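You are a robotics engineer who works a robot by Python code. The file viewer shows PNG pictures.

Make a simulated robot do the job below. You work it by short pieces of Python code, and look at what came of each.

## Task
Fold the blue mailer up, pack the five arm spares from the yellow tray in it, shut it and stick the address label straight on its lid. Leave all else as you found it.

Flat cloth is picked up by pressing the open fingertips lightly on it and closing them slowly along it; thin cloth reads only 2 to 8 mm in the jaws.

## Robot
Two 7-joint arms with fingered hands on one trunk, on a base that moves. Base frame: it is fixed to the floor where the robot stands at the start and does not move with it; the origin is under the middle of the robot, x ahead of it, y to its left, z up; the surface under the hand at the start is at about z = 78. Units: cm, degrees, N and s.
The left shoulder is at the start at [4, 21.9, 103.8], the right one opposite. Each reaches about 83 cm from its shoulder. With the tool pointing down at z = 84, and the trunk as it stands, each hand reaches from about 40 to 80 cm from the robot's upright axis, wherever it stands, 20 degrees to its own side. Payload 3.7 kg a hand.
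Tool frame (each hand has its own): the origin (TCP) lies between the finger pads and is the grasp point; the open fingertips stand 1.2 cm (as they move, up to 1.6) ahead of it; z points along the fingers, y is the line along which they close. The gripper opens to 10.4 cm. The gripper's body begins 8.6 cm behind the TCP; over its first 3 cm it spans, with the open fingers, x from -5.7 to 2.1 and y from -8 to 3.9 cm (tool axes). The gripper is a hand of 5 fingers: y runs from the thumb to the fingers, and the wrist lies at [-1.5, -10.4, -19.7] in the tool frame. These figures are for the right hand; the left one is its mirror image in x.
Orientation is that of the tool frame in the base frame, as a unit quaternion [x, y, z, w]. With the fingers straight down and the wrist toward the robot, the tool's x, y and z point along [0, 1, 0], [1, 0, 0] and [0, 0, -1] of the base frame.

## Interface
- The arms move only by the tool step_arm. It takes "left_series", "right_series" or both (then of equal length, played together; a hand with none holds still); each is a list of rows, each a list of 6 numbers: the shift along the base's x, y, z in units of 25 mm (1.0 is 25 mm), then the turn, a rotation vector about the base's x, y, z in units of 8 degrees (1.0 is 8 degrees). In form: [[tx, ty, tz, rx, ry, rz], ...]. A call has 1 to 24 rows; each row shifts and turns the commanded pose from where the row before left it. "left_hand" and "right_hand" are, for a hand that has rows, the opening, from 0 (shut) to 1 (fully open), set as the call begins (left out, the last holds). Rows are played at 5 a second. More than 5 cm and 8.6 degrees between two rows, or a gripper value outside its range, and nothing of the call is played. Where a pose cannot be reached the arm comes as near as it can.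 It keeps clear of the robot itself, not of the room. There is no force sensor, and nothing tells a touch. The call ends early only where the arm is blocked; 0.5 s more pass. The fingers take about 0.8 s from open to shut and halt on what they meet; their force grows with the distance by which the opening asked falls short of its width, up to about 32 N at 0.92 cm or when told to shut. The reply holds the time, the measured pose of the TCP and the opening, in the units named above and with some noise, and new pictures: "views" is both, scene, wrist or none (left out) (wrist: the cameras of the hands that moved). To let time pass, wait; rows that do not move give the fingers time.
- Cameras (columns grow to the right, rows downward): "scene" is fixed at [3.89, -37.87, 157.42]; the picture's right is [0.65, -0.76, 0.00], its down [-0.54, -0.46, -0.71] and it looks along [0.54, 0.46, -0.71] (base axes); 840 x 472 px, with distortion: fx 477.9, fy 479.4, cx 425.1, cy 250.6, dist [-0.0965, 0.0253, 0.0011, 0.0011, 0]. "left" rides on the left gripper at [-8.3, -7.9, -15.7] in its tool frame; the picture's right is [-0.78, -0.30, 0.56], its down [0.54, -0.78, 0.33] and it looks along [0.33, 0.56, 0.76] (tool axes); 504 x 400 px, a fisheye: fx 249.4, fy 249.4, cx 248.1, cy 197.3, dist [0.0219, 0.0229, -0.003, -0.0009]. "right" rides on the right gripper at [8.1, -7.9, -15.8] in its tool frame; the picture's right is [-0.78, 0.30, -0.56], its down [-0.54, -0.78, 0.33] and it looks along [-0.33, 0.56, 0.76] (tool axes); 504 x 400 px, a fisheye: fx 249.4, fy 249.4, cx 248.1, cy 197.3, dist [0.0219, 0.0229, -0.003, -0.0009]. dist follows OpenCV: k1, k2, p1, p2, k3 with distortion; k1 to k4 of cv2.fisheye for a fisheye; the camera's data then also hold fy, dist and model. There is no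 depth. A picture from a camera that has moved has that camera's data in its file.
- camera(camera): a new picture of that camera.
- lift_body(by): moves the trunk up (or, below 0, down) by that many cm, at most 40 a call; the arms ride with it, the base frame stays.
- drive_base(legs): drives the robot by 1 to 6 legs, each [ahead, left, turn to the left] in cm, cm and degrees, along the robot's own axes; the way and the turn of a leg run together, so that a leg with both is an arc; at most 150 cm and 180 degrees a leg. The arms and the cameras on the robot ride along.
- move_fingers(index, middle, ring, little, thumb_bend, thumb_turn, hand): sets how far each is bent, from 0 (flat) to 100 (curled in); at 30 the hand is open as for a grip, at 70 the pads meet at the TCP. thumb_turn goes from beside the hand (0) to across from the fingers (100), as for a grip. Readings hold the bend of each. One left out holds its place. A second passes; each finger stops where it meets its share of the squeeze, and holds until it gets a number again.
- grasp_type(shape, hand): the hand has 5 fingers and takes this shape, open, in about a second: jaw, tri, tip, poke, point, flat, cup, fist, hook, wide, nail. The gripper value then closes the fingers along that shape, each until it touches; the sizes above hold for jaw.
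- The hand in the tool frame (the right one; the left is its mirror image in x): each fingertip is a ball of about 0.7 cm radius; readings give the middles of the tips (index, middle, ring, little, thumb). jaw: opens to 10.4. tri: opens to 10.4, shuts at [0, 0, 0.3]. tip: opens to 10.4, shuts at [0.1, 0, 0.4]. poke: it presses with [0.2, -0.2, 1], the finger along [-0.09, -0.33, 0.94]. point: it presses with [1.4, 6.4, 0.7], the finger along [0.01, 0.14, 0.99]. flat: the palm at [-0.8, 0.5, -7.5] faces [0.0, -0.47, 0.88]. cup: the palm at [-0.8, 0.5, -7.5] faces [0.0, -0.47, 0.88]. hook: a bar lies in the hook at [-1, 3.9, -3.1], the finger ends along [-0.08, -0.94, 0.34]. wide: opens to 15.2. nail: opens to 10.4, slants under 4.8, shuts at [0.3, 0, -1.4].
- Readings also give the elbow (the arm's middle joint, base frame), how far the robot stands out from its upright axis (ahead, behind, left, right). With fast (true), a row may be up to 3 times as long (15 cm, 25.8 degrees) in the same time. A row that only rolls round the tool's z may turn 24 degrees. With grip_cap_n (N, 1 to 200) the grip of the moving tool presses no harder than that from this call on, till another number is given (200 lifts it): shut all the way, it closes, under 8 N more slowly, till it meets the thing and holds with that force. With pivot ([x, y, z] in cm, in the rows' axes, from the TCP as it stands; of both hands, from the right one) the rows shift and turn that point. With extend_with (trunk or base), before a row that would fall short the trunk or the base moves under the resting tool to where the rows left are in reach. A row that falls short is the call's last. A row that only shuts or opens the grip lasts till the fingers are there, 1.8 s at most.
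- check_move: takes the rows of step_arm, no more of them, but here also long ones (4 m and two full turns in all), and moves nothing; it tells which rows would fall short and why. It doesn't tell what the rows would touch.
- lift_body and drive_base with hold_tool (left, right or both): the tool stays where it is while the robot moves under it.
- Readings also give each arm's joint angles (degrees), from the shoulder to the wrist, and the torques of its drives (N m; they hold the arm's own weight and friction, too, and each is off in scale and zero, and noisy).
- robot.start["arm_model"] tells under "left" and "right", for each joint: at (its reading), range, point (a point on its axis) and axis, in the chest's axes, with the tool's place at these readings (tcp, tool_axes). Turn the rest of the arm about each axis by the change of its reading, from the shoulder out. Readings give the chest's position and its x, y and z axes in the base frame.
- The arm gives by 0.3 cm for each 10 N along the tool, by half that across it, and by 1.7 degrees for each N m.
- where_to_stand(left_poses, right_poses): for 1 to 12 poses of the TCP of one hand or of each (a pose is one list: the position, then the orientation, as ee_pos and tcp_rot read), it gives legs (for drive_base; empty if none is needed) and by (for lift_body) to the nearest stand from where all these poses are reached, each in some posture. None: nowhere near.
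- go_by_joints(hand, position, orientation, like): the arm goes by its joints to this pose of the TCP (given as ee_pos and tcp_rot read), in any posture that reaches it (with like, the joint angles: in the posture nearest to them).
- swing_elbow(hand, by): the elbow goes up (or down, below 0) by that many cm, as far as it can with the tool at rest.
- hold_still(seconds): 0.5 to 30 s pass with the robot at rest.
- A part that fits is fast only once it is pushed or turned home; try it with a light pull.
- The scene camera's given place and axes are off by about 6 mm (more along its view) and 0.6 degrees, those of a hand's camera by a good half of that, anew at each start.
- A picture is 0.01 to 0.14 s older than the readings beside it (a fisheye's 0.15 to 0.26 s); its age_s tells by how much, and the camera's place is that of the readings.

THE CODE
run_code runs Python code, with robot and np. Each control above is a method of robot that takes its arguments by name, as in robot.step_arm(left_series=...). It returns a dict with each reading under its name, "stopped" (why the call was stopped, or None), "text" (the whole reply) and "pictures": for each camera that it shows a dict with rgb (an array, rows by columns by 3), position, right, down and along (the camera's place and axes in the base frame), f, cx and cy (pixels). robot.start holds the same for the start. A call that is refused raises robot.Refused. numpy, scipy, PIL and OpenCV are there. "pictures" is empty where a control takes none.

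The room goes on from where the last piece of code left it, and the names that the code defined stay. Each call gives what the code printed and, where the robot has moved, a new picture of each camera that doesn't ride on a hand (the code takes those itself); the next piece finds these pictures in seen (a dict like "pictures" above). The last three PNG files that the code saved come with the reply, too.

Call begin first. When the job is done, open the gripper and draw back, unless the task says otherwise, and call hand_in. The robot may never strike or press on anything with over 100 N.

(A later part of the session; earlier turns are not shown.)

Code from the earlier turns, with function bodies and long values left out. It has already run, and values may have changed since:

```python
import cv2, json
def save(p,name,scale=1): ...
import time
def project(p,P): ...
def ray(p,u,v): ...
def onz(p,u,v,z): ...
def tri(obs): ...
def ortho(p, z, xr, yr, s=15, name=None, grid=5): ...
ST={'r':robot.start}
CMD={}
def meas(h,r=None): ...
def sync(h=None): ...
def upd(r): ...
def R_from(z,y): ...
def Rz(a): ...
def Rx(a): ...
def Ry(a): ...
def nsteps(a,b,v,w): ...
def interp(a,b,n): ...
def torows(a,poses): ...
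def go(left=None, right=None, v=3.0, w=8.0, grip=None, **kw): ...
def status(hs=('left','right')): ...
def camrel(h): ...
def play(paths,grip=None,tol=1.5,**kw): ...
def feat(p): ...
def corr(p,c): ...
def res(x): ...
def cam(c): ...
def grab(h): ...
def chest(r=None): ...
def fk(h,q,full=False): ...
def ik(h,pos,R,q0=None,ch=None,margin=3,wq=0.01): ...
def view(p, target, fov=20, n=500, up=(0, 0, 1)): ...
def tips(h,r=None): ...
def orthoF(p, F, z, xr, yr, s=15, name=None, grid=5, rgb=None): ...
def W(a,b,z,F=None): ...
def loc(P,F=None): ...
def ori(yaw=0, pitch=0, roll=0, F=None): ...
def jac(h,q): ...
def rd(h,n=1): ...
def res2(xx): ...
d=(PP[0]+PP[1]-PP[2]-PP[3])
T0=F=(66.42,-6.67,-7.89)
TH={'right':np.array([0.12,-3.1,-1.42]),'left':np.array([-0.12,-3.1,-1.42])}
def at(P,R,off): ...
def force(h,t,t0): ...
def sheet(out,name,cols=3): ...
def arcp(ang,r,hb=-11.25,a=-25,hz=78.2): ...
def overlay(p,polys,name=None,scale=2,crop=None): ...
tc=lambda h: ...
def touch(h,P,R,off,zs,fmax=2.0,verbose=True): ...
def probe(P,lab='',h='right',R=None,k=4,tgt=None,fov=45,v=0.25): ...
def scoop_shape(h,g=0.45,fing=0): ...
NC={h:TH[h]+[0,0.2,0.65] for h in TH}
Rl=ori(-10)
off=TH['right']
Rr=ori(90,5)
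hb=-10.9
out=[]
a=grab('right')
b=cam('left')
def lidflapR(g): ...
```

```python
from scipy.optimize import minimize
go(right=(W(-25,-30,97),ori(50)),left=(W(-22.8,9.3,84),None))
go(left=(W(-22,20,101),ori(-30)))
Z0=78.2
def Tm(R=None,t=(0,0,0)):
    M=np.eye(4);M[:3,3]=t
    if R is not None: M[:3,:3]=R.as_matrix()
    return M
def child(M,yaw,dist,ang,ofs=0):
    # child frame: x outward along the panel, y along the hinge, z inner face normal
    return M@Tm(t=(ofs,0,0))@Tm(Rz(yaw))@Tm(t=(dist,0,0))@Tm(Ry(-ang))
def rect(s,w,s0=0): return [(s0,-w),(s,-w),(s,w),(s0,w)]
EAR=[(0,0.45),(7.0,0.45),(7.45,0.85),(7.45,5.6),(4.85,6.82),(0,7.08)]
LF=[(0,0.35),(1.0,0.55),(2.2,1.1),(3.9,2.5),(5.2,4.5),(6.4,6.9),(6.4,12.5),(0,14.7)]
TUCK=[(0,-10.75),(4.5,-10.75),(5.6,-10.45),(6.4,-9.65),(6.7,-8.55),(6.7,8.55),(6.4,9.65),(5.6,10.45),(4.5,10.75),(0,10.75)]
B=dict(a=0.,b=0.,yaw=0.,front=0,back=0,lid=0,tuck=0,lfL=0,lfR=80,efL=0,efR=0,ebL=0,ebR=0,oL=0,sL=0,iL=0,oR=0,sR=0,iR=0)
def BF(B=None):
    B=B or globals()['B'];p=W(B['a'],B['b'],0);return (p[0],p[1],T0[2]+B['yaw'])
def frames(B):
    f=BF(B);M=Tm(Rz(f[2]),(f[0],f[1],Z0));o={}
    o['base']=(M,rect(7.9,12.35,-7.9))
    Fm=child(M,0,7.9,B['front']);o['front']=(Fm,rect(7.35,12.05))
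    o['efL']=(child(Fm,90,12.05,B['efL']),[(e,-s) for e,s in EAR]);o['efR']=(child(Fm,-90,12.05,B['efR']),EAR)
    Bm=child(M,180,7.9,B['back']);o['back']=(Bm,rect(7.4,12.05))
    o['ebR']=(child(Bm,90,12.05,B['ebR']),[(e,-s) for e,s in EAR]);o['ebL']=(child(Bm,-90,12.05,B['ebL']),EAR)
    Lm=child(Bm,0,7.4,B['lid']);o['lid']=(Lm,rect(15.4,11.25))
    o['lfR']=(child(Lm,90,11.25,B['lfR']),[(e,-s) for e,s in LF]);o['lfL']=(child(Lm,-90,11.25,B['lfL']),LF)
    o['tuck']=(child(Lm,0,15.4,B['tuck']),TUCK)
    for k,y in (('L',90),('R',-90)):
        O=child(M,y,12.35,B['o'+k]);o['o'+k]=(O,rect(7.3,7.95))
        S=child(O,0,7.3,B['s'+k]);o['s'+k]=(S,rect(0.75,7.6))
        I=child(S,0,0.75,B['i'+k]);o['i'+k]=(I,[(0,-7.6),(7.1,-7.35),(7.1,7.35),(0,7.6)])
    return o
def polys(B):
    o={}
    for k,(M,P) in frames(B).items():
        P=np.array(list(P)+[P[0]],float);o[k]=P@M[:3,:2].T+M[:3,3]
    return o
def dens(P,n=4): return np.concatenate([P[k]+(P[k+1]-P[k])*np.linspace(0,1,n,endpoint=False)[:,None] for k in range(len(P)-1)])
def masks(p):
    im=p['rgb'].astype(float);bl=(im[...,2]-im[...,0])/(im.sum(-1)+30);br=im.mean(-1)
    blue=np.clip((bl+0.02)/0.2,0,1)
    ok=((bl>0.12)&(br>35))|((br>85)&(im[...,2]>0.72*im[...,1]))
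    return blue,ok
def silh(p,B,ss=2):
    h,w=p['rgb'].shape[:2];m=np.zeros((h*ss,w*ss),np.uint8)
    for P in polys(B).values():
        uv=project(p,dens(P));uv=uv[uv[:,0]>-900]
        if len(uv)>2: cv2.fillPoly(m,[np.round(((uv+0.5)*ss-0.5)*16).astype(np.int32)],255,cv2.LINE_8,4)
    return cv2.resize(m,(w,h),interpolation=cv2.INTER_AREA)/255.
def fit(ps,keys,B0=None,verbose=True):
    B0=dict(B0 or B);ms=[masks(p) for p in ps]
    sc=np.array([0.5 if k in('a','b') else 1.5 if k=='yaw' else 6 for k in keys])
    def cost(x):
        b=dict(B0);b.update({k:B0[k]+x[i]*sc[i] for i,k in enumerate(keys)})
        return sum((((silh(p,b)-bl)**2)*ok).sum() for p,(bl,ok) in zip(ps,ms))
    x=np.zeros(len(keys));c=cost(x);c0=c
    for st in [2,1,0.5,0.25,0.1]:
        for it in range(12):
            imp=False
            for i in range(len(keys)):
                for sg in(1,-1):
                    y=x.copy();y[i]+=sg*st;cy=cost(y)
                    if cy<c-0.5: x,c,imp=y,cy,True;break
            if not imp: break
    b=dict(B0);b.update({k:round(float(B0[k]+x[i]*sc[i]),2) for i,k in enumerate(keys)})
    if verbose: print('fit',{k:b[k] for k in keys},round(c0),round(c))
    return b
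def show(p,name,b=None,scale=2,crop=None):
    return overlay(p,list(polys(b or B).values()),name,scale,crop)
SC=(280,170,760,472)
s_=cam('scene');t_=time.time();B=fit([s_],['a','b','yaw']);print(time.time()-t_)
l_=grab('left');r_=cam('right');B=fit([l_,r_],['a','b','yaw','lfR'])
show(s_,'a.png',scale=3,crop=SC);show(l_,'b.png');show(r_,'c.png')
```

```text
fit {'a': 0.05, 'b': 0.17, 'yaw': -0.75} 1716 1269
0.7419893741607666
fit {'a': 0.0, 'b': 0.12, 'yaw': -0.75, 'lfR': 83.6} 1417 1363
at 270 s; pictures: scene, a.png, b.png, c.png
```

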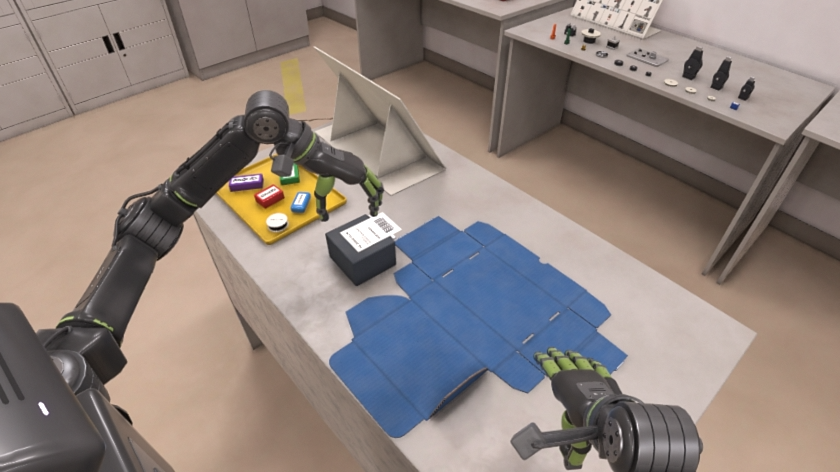

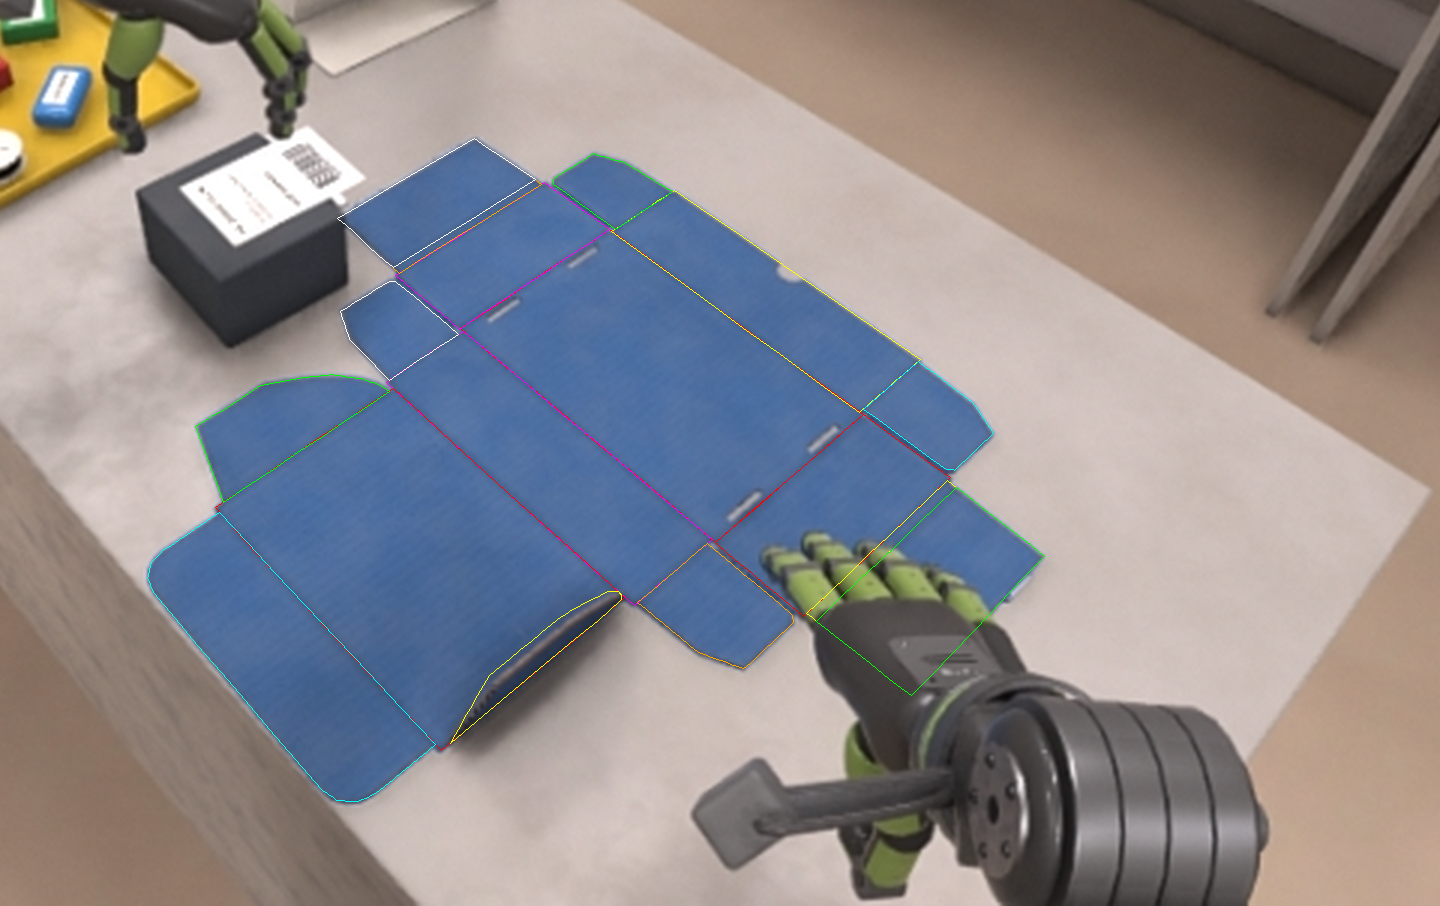

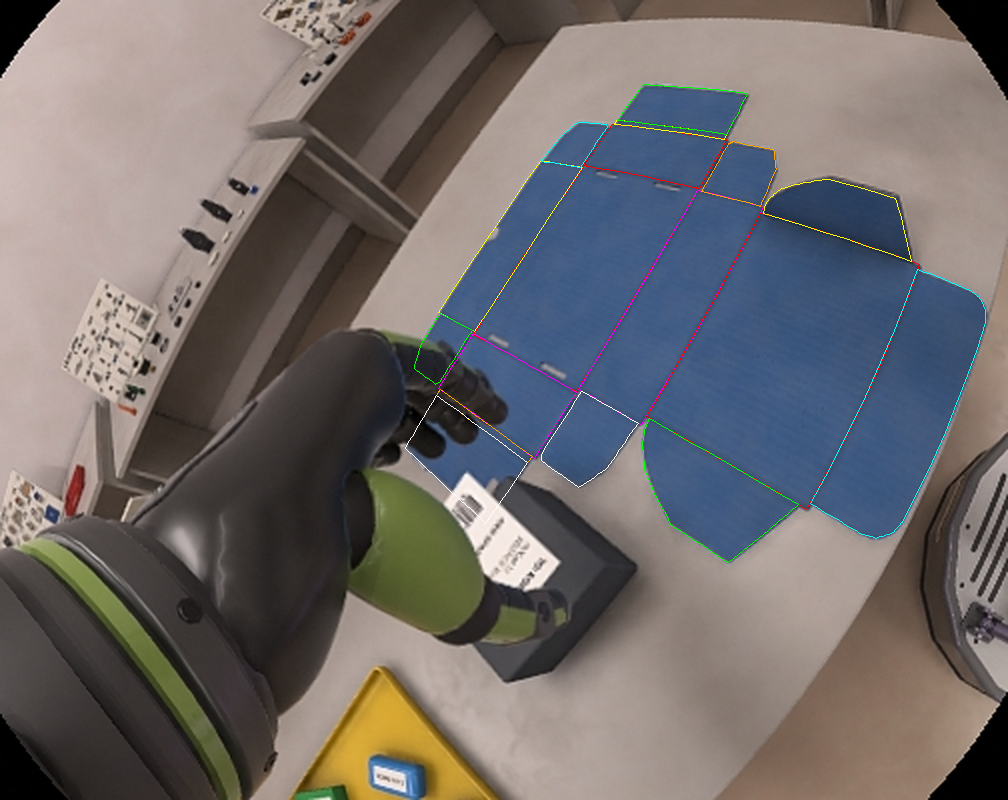

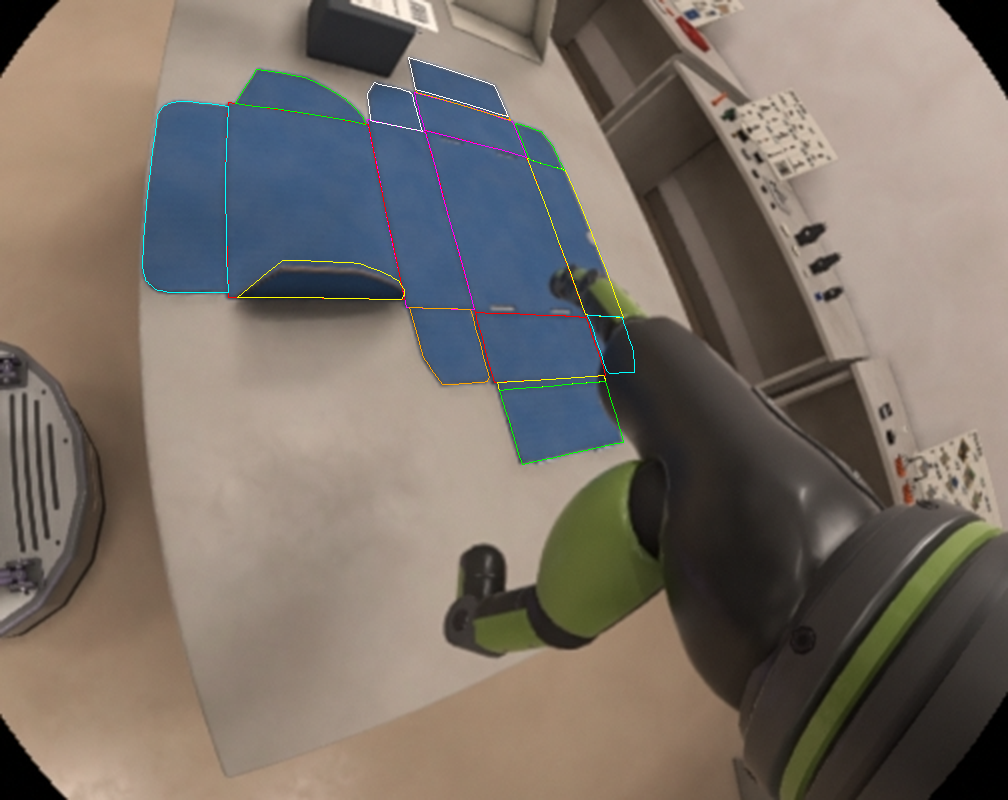

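```python
B['lfR']=78
def Bw(a,b,z): return W(a,b,z,BF())
def oB(yaw=0,pitch=0,roll=0): return ori(yaw,pitch,roll,BF())
def shape(h,s,g=None):
    upd(robot.grasp_type(shape=s,hand=h))
    if g is not None: go(**{h:[(None,None)]*4},grip={h:g})
shape('right','jaw',0.8);scoop_shape('left')
R_=oB(40)
go(right=[(Bw(-8,-6,97),R_),(Bw(-8,0,84),R_),(Bw(-8,0,80.5),R_)],v=2.5)
go(right=(Bw(-8,0,79.1),R_),v=0.7);status(['right'])
p0=CMD['right'][0]
d=W(0,-14,0)-W(0,0,0)
go(right=(p0+d,None),v=1.0)
d2=W(-13,0,0)-W(0,0,0)
go(right=(p0+d+d2,None),v=1.0);status(['right'])
B['a']-=13;B['b']-=14
s_=cam('scene');l_=grab('left');B=fit([s_,l_],['a','b','yaw']);show(s_,'a.png',scale=2);show(l_,'b.png')
```

```text
left [0.0, 20.0, 25.0, 35.0, 39.0, 100.0] [[-1.22, 9.6, -2.43], [1.1, 7.78, -0.79], [3.06, 6.79, -1.26], [4.81, 5.43, -2.57], [-0.11, -3.13, -1.36]]
TEXT: ['right hand out of reach, approached as far as the arm can: row 18 (row 18: the arm is stretched; short by 0.6 cm and 0.0 degrees)']
right pos [58.48 -5.23 84.26] err [-0.05  0.12  3.76] rerr [ 0.1 -0.1 -0.2] q [88.5, -16.4, -76.1, 11.3, 83.7, -54.8, -13.1] elb [22.07, -20.18, 103.91] w 8.4 bend [38.0, 38.0, 38.0, 38.0, 38.0, 98.0]
Traceback (most recent call last):
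  File "code23", line 10, in <module>
    go(right=[(Bw(-8,-6,97),R_),(Bw(-8,0,84),R_),(Bw(-8,0,80.5),R_)],v=2.5)
    ~~^^^^^^^^^^^^^^^^^^^^^^^^^^^^^^^^^^^^^^^^^^^^^^^^^^^^^^^^^^^^^^^^^^^^^
  File "code3", line 61, in go
    return play(paths,grip,**kw)
  File "code5", line 19, in play
    raise RuntimeError('move ended early')
RuntimeError: move ended early
at 282 s; pictures: scene
```

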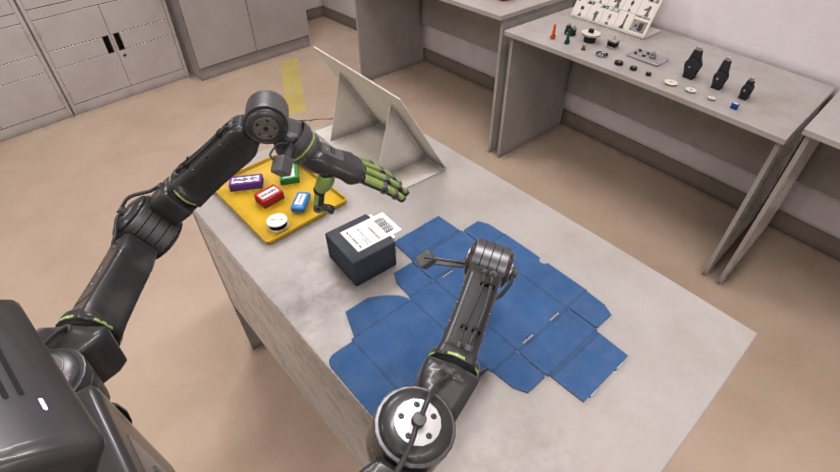

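```python
R_=oB(60)
go(right=[(Bw(-19.5,-2,88),R_),(Bw(-19.5,-2,80.5),R_)],v=2.5)
go(right=(Bw(-19.5,-2,79.0),R_),v=0.7);status(['right'])
p0=CMD['right'][0]
d=W(0,-14,0)-W(0,0,0)
go(right=(p0+d,None),v=1.0)
d2=W(-13,0,0)-W(0,0,0)
go(right=(p0+d+d2,None),v=1.0);status(['right'])
B['a']-=13;B['b']-=14
s_=cam('scene');l_=grab('left');B=fit([s_,l_],['a','b','yaw']);show(s_,'a.png',scale=2);show(l_,'b.png')
```

```text
right pos [46.75 -5.81 79.32] err [-0.11 -0.21  0.32] rerr [ 0.5 -0.3 -0.2] q [78.4, 12.7, -82.1, 70.8, 78.5, -53.6, -1.5] elb [20.87, -36.26, 98.67] w 8.33 bend [38.0, 38.0, 38.0, 38.0, 38.0, 98.0]
right pos [ 32.1  -17.82  79.41] err [ 0.04 -0.14  0.41] rerr [ 0.2 -0.3 -0.2] q [72.6, 46.3, -80.5, 115.4, 70.6, -55.3, 11.7] elb [10.48, -51.34, 98.59] w 8.2 bend [39.0, 37.0, 38.0, 38.0, 39.0, 99.0]
fit {'a': -0.95, 'b': -6.18, 'yaw': 9.6} 44662 2988
at 292 s; pictures: scene, a.png, b.png
```

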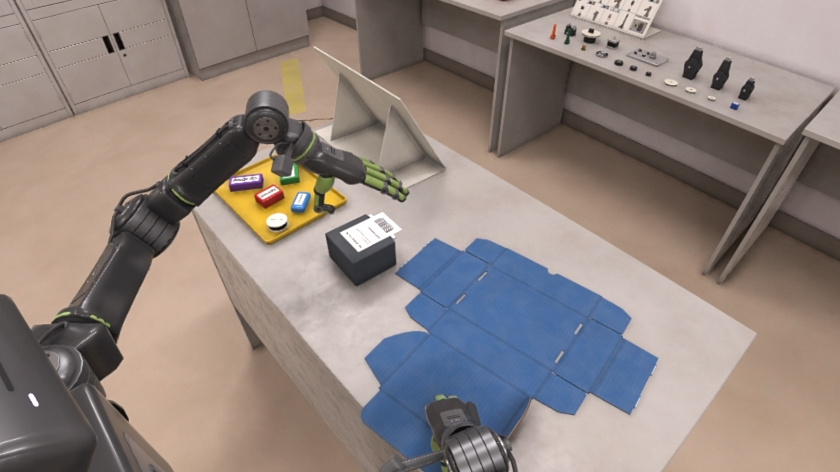

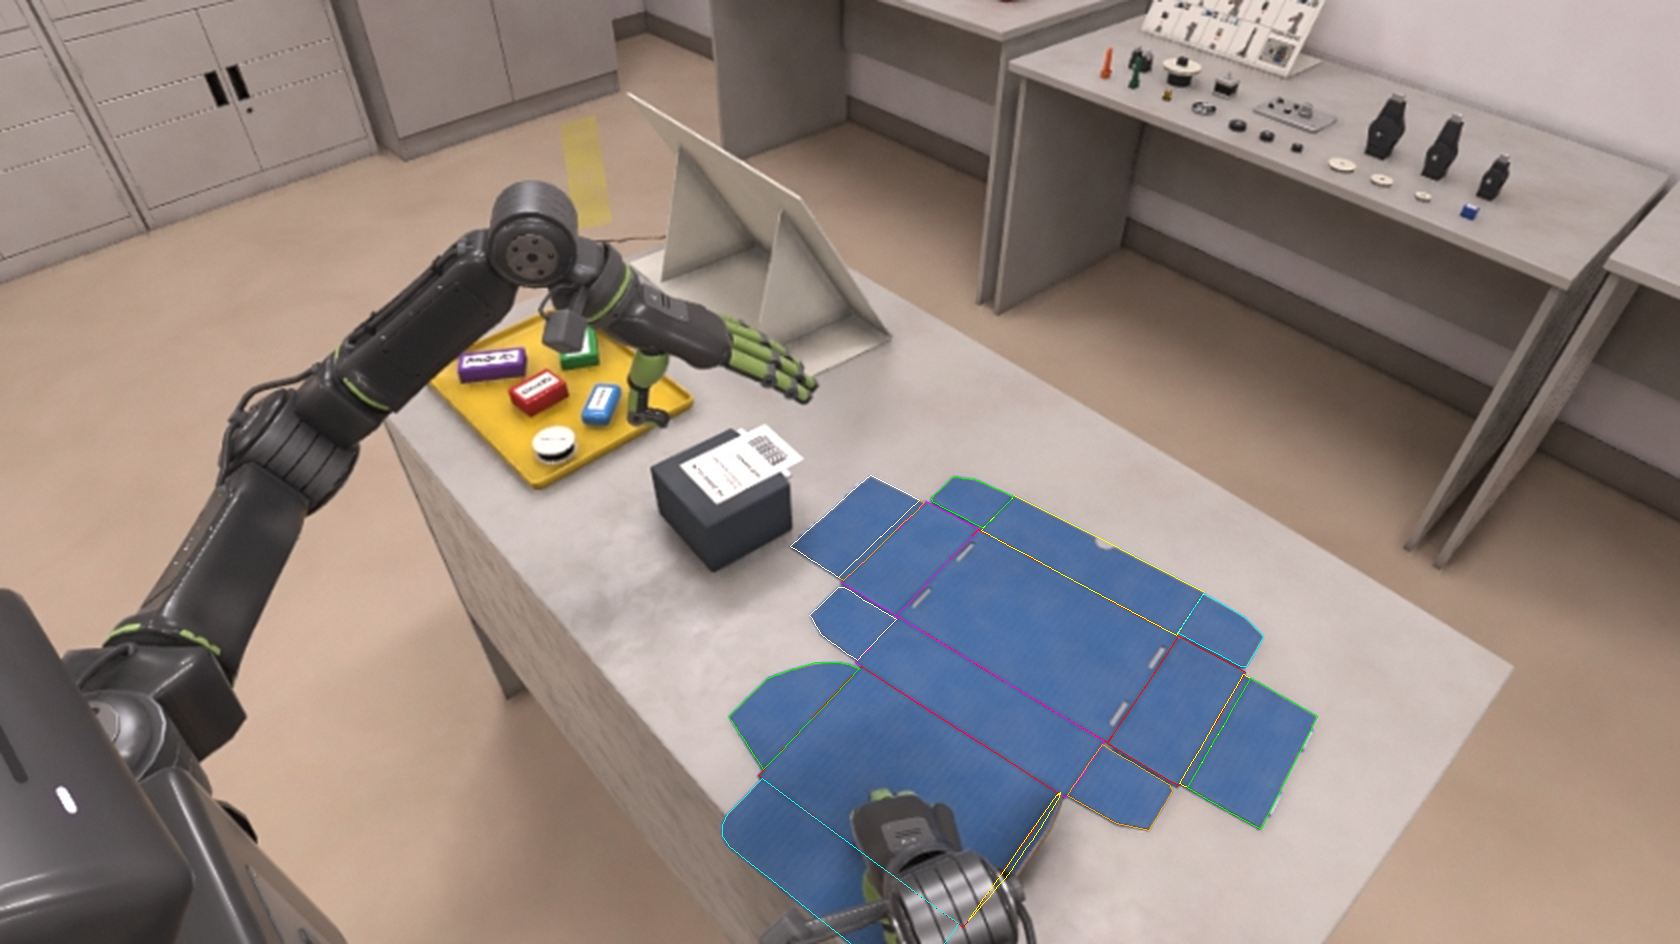

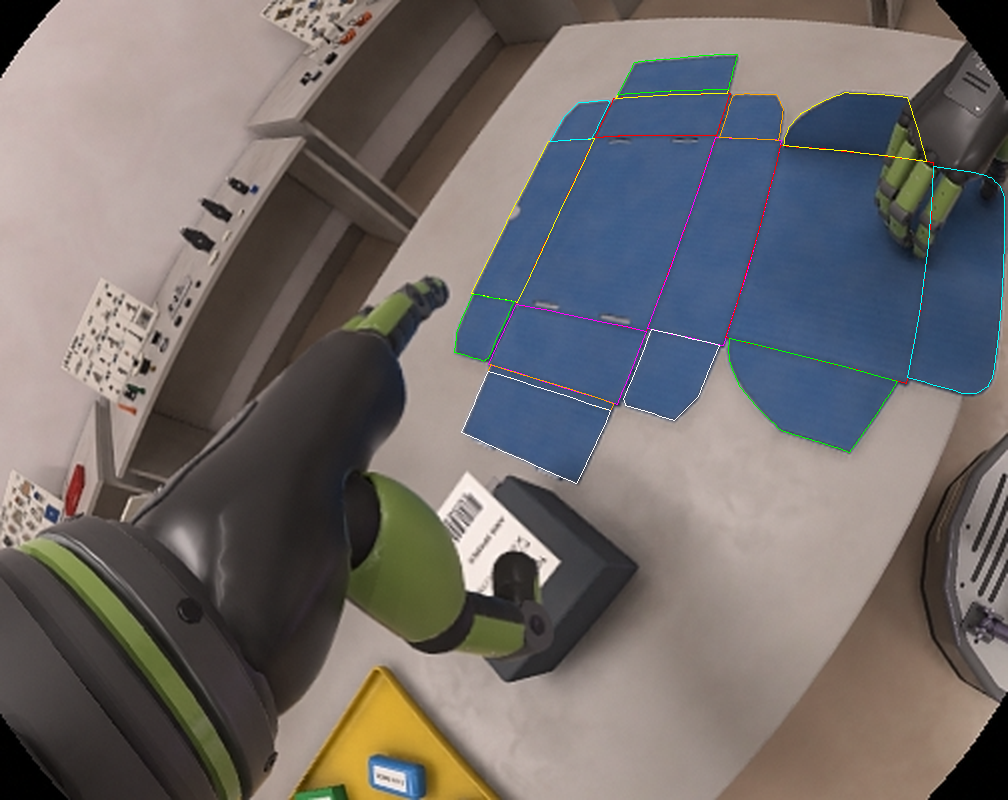

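```python
go(right=(CMD['right'][0]+[0,0,9],None))
shape('right','wide',1.0);r=upd(robot.hold_still(seconds=1));print(r['right_fingertips'])
R_=oB(45)
go(right=[(Bw(-17,0,88),R_),(Bw(-17,0,78.5),R_)],v=2.5)
z,t0=touch('right',Bw(-17,0,0),R_,np.zeros(3),[78.2,77.8,77.5,77.2,77.0,76.8],4)
print(ST['r']['right_fingertips'])
def drag(h,da,db,dyaw,v=1.0):
    f0=BF();B['a']+=da;B['b']+=db;B['yaw']+=dyaw
    p,R=CMD[h];l=loc(p,f0)
    go(**{h:(W(*l,BF()),Rz(dyaw)*R)},v=v,w=3)
drag('right',-3,-4,-5)
s_=cam('scene');l_=grab('left');print({k:B[k] for k in('a','b','yaw')});B=fit([s_,l_],['a','b','yaw']);show(l_,'b.png');status(['right'])
```

```text
[[0.62, 8.18, -1.39], [-1.19, 8.35, -1.29], [-2.83, 8.32, -1.7], [-4.5, 7.6, -3.52], [0.01, -8.44, -1.54]]
 z 78.2 [ 0.01 -0.25  0.15] F [0. 0. 0.] [79.95 79.67 80.07 81.87 79.86]
 z 77.8 [ 0.03 -0.3   0.17] F [-0.5  0.   0.3] [79.56 79.28 79.68 81.49 79.47]
 z 77.5 [ 0.06 -0.26  0.12] F [-0.4 -0.3  0.2] [79.21 78.93 79.33 81.14 79.12]
 z 77.2 [ 0.04 -0.16  0.36] F [-0.7  0.2 -3. ] [79.2  79.01 79.33 81.14 79.02]
 z 77.0 [ 0.03 -0.16  0.52] F [-1.4 -0.6 -4.6] [79.18 78.98 79.32 81.34 79.07]
[[0.64, 8.21, -1.56], [-1.18, 8.4, -1.35], [-2.83, 8.32, -1.7], [-4.51, 7.54, -3.73], [-0.13, -8.39, -1.66]]
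{'a': -3.95, 'b': -10.18, 'yaw': 4.6}
fit {'a': -0.95, 'b': -6.05, 'yaw': 9.85} 21288 3696
right pos [ 44.2  -15.24  77.4 ] err [ 0.06 -0.    0.4 ] rerr [ 0.6 -0.6  0.4] q [74.7, 29.5, -79.9, 87.9, 70.6, -54.4, 9.7] elb [16.4, -44.75, 97.02] w 15.19 bend [14.0, 16.0, 13.0, 0.0, 0.0, 100.0]
at 310 s; pictures: scene, b.png
```

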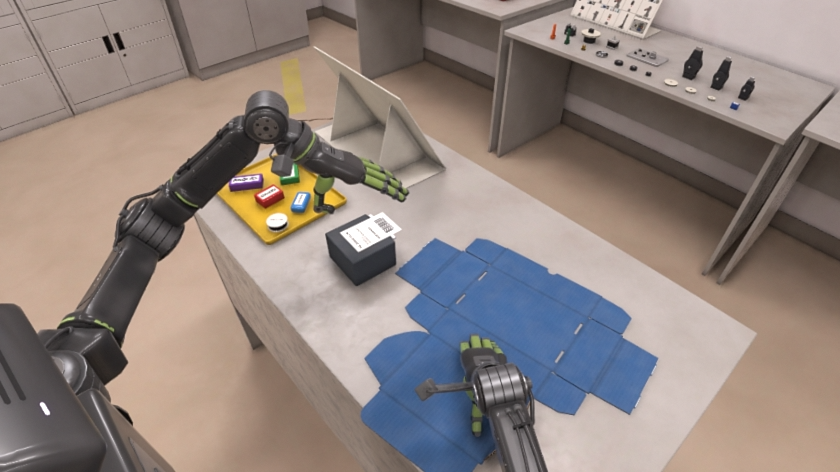

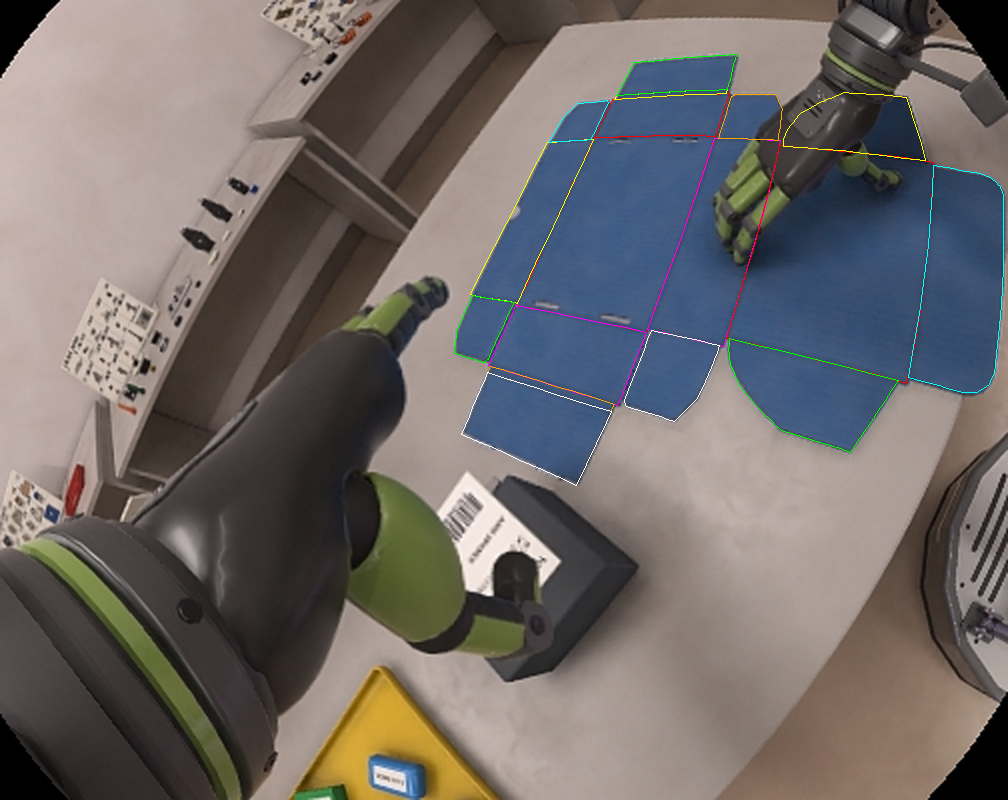

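```python
go(right=(CMD['right'][0]+[0,0,13],None))
shape('right','jaw',0.45)
def PF(name,s,w,n=0,b=None):
    M=frames(b or B)[name][0];return M[:3,:3]@np.array([s,w,n])+M[:3,3]
R_=oB(90,12)
P=PF('lfR',4.6,-8.8);print(loc(P,BF()))
zt=R_.apply([0,0,1])
go(right=[(P-zt*6,R_)],v=2.5)
go(right=[(P,R_)],v=1.2)
r_=grab('right');show(r_,'a.png')
r=go(right=[(None,None)]*4,grip={'right':0},grip_cap_n=200);status(['right'])
r_=grab('right');show(r_,'b.png')
```

```text
[-24.1  -12.21  82.7 ]
right pos [ 40.94 -25.78  82.83] err [-0.04 -0.22  0.13] rerr [0.4 0.  0.2] q [69.8, 34.8, -59.4, 66.1, 114.3, -84.5, -72.5] elb [14.61, -46.98, 95.85] w 0.0 bend [71.0, 71.0, 71.0, 72.0, 68.0, 100.0]
at 321 s; pictures: scene, a.png, b.png
```

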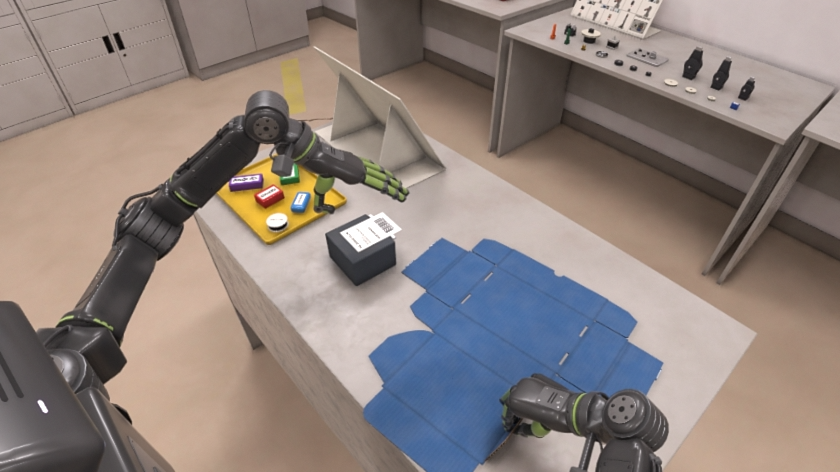

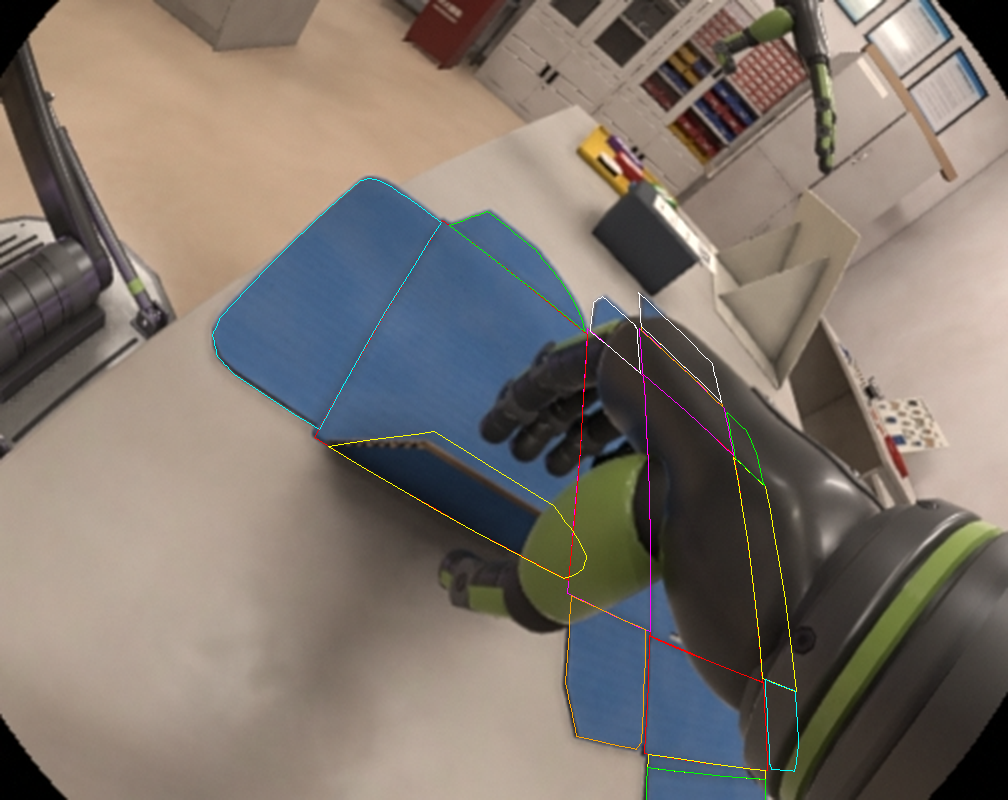

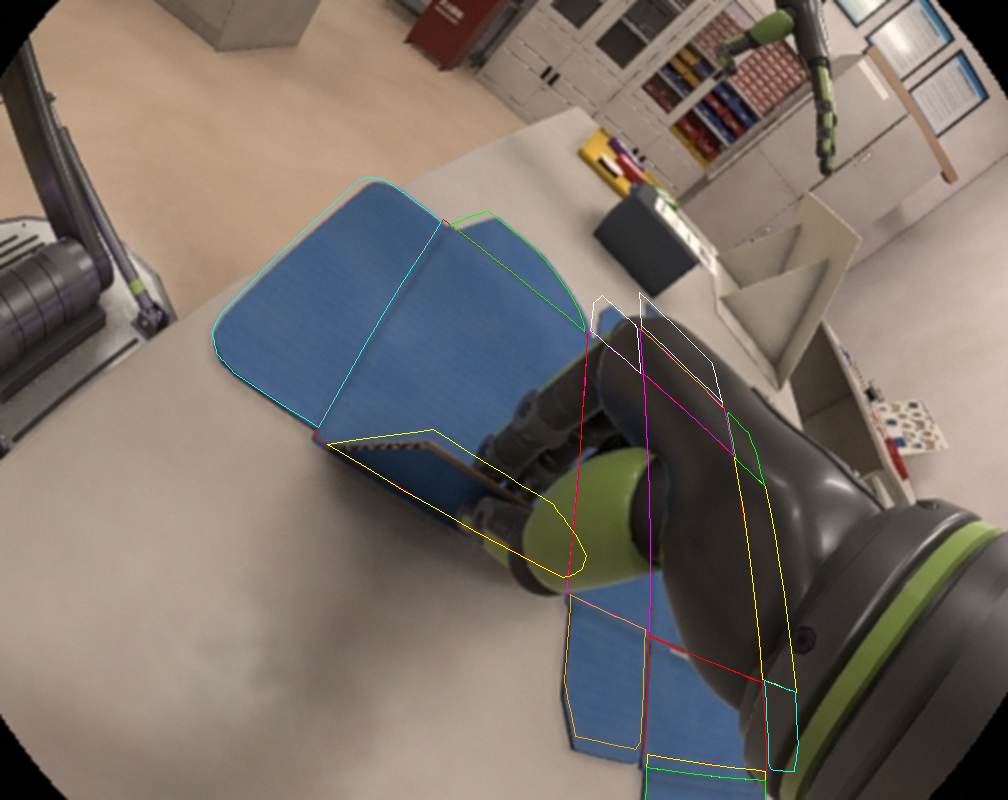

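```python
s_=cam('scene');l_=grab('left');B=fit([s_,l_],['a','b','yaw'])
drag('right',-4,-14-B['b'],-B['yaw'])
drag('right',-13-B['a'],0,0)
s_=cam('scene');l_=grab('left');print({k:B[k] for k in('a','b','yaw')});B=fit([s_,l_],['a','b','yaw']);show(l_,'b.png');status(['right'])
```

```text
fit {'a': -0.35, 'b': -6.97, 'yaw': 8.2} 5534 2788
{'a': -13.0, 'b': -14.0, 'yaw': 0.0}
fit {'a': -11.88, 'b': -16.95, 'yaw': -6.38} 11595 1274
right pos [ 26.06 -27.24  82.95] err [ 0.04 -0.02  0.25] rerr [ 0.3 -0.1  0. ] q [55.2, 63.9, -54.8, 111.2, 116.0, -66.4, -54.6] elb [0.85, -56.62, 96.56] w 0.0 bend [70.0, 72.0, 72.0, 72.0, 68.0, 100.0]
at 327 s; pictures: scene, b.png
```

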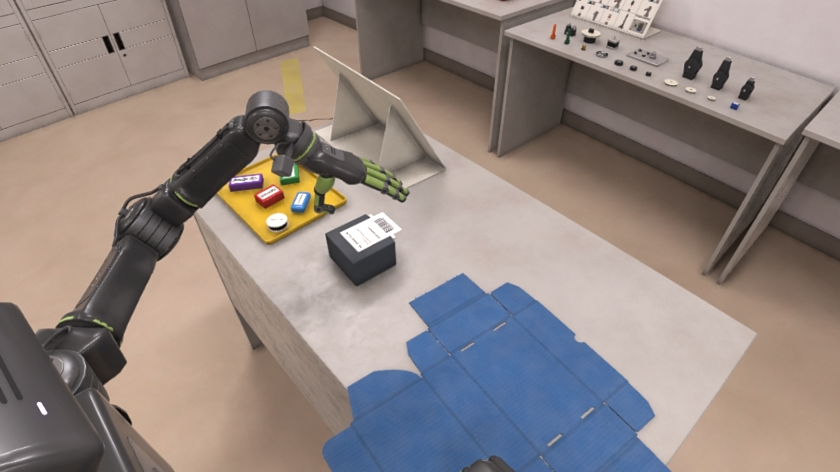

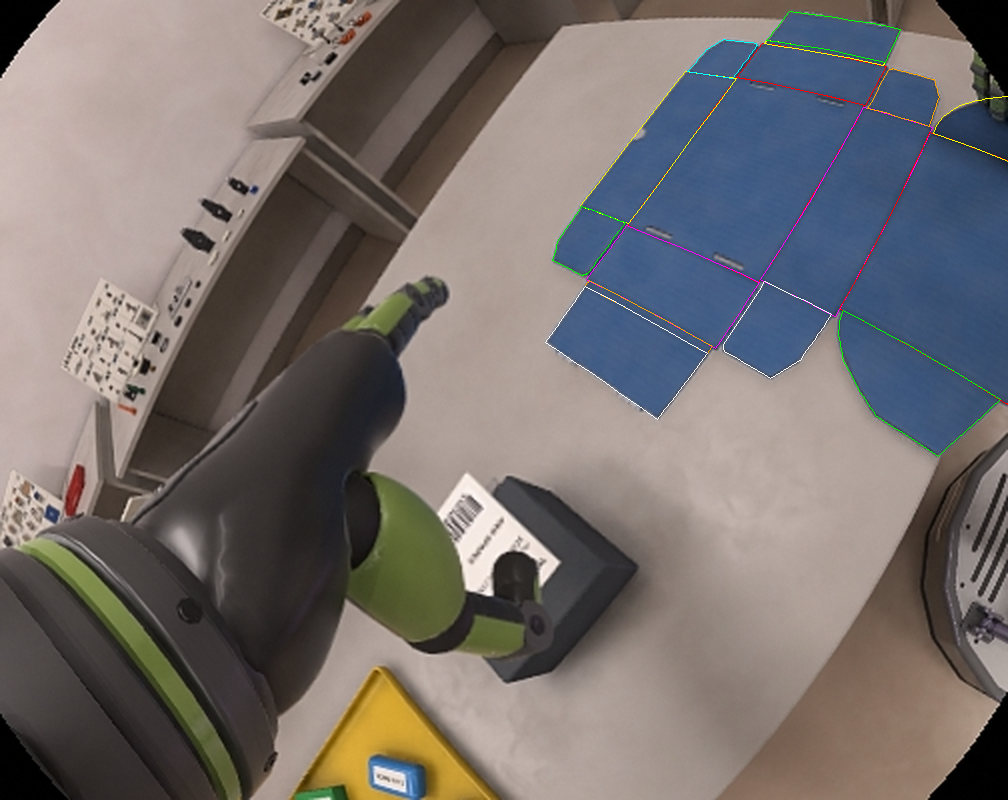

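```python
def spin(h,dyaw,da=0,db=0):
    p,R=CMD[h];l=loc(p);c=np.array([B['a'],B['b'],0])-[l[0],l[1],0];c=Rz(dyaw).apply(c)
    B['a']=l[0]+c[0]+da;B['b']=l[1]+c[1]+db;B['yaw']+=dyaw
    go(**{h:(W(l[0]+da,l[1]+db,l[2]),Rz(dyaw)*R)},v=1,w=2)
spin('right',0,-1.5,0);spin('right',10)
s_=cam('scene');l_=grab('left');print({k:B[k] for k in('a','b','yaw')});B=fit([s_,l_],['a','b','yaw']);show(l_,'b.png');status(['right'])
```

```text
{'a': np.float64(-15.318679788134943), 'b': np.float64(-12.688979379468092), 'yaw': 3.62}
fit {'a': -14.82, 'b': -13.89, 'yaw': 1.15} 5385 1176
right pos [ 24.41 -27.14  82.89] err [-0.12 -0.13  0.19] rerr [0.1 0.3 0.1] q [55.6, 61.5, -54.3, 109.2, 119.1, -74.1, -61.8] elb [2.01, -56.01, 96.0] w 0.0 bend [70.0, 72.0, 72.0, 72.0, 68.0, 100.0]
at 330 s; pictures: scene, b.png
```

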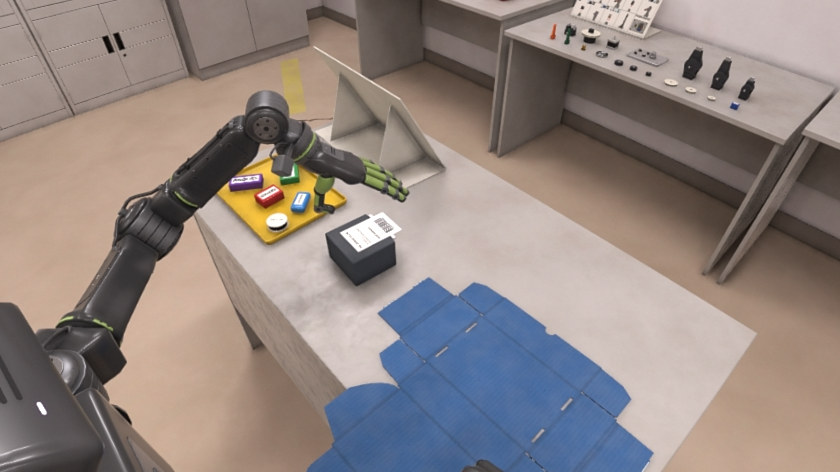

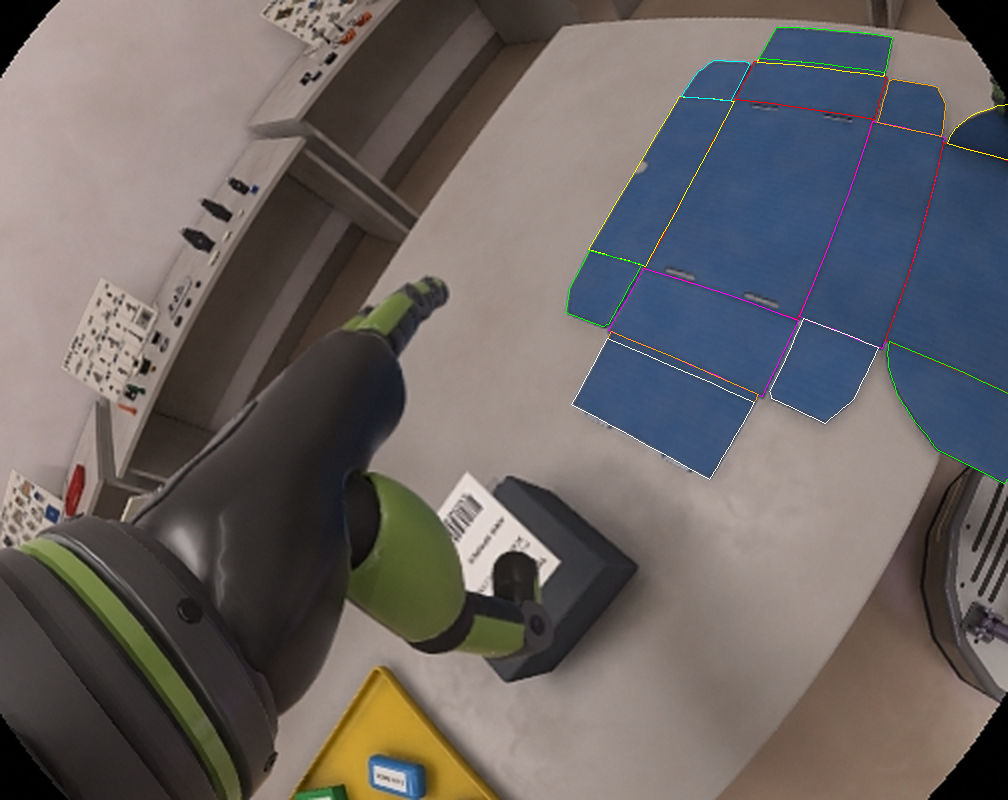

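```python
go(right=[(None,None)]*4,grip={'right':0.4})
go(right=(CMD['right'][0]+[0,0,12],None))
def drive(a=0,l=0,t=0):
    r=upd(robot.drive_base(legs=[[a,l,t]]));sync();x_,y_,h_=r['robot x, y, heading'];print('robot',loc([x_,y_,0])[:2],h_-T0[2]);return r
drive(-10,-4,-0.8)
def handcaps(h,pose,ft=None,elbow=None):
    ft=np.array(ST['r'][h+'_fingertips'] if ft is None else ft,float).copy();m=np.array([1 if h=='right' else -1,1,1])
    ft=ft*m
    C=[('palm',(-1.2,-4.5,-13),(-1.8,1.5,-9.3),2.6),('palm2',(-3.5,-4.5,-12.5),(-4.2,1.2,-9),1.7),('wrist',(-1.5,-6,-14.5),(-1.5,-10.4,-19.7),3.9),('wj',(-1.5,-10.4,-19.7),(-1.5,-10.5,-19.8),5.5),
       ('cam',(8.4,-8.4,-16.6),(8.8,-9,-17.6),2.3),('cambr',(8.4,-9,-17.6),(1,-9.5,-19),1.0)]
    for i,xm in enumerate([1.1,-1.1,-3.1,-4.9]):
        mc=np.array([xm,3.0,-8.0+(0.5 if i==1 else 0)]);t=ft[i];L1=4.5 if i<3 else 3.9;L2=4.6 if i<3 else 4.0
        d=t-mc;D=np.linalg.norm(d);u=d/D;n=np.array([0,u[2],-u[1]]);n/=np.linalg.norm(n)
        a_=min((L1*L1-L2*L2+D*D)/(2*D),L1);k=mc+u*a_+n*np.sqrt(max(L1*L1-a_*a_,0))*0.9
        C+=[('f%d'%i,mc,k,0.95),('t%d'%i,k,t,0.75)]
    tb=np.array([0.6,-3.2,-9.5]);t=ft[4]
    if t[2]<-1 and -3.6<t[1]<-2.6: k=t+[0,-2.5,-0.5]
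    else: k=tb+(t-tb)*0.6+[0,-1,0]
    C+=[('th',tb,k,1.2),('tt',k,t,0.75)]
    p,R=pose
    o=[(n,p+R.apply(np.array(a)*m),p+R.apply(np.array(b)*m),r) for n,a,b,r in C]
    if elbow is not None: o.append(('fore',o[3][1],np.array(elbow),4.6))
    return o
def capts(C):
    P=[];r=[];n=[]
    for nm,a,b,rr in C:
        k=max(2,int(np.linalg.norm(b-a)/0.7)+1);P.append(np.linspace(a,b,k));r+=[rr]*k;n+=[nm]*k
    return np.vstack(P),np.array(r),n
def pdist(P,M,poly):
    L=(P-M[:3,3])@M[:3,:3];c=np.array(poly,np.float32)
    d=np.array([max(0,-cv2.pointPolygonTest(c,(float(x),float(y)),True)) for x,y in L[:,:2]])
    return np.hypot(d,L[:,2])-0.1
PRN=[(-22,-5.5),(21.3,35.5),(78,88)]
def clear(h,pose,b=None,ft=None,other=True,thr=1.0,skip=(),useik=True):
    o=[];el=None
    if useik:
        q,e1,e2,J=ik(h,*pose);el=J[3]
        if e1>0.3 or e2>1.5: o.append(('IK',round(e1,1),round(e2,1)))
    P,r,n=capts(handcaps(h,pose,ft,el))
    for k,(M,poly) in frames(b or B).items():
        if k in skip: continue
        d=pdist(P,M,poly)-r;i=d.argmin()
        if d[i]<thr: o.append((k,n[i],round(d[i],1)))
    L=loc(P);lo,hi=np.array(PRN).T;d=np.linalg.norm(np.maximum(0,np.maximum(lo-L,L-hi)),axis=1)-r;i=d.argmin()
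    if d[i]<thr+1: o.append(('PRINTER',n[i],round(d[i],1)))
    lo,hi=np.array([[-37.8,-43.8,60],[31,85,78.05]]);d=np.linalg.norm(np.maximum(0,np.maximum(lo-L,L-hi)),axis=1)-r
    m_=np.array([x[0]!='t' for x in n]);i=np.where(m_,d,99).argmin()
    if d[i]<thr: o.append(('TABLE',n[i],round(d[i],1)))
    if other is not False:
        oh='left' if h=='right' else 'right';op=CMD[oh] if other is True else other
        Q,r2,n2=capts(handcaps(oh,op,None,ik(oh,*op)[3][3] if useik else None));D=np.linalg.norm(P[:,None]-Q[None],axis=2)-r[:,None]-r2[None];i,j=np.unravel_index(D.argmin(),D.shape)
        if D[i,j]<thr+2: o.append(('OTHER',n[i],n2[j],round(D[i,j],1)))
    return [tuple(float(x) if isinstance(x,np.floating) else x for x in t) for t in o]
go(left=(W(-38,14,98),ori(-60)))
l_=grab('left');r_=cam('right');B=fit([l_,r_],['a','b','yaw','lfR','lid','tuck']);show(l_,'a.png');show(r_,'b.png')
shape('right','jaw',0.5)
holdR=(Bw(-19,-6,79),oB(75))
print(clear('right',holdR))
def arcB(side,hb,a,ang,r,hz=78.2): return Bw(a,side*(hb+r*np.cos(np.radians(ang))),hz+r*np.sin(np.radians(ang)))
for ang in [-15,30,70,110,120]:
    print(ang,clear('left',at(arcB(1,11.25,-26,ang,5.2),oB(-90,8),TH['left']),dict(B,lfL=ang+9),other=holdR))
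```

```text
robot [-86.43 -13.25] 0.29000000000000004
fit {'a': -14.64, 'b': -13.64, 'yaw': 1.3, 'lfR': 85.2, 'lid': 0.0, 'tuck': -3.0} 1244 925
[('back', 't2', -0.1), ('lid', 't1', -0.4), ('lfR', 'th', 0.3)]
-15 [('lid', 't1', 0.2), ('lfL', 'th', -0.2)]
30 [('lfL', 'tt', 0.0)]
70 [('lfL', 'tt', -0.0), ('OTHER', 't2', 'f0', 2.8)]
110 [('lfL', 'tt', -0.0), ('OTHER', 't3', 'f0', 0.6)]
120 [('lfL', 'tt', -0.1), ('OTHER', 't3', 'f0', 0.0)]
at 339 s; pictures: scene, a.png, b.png
```

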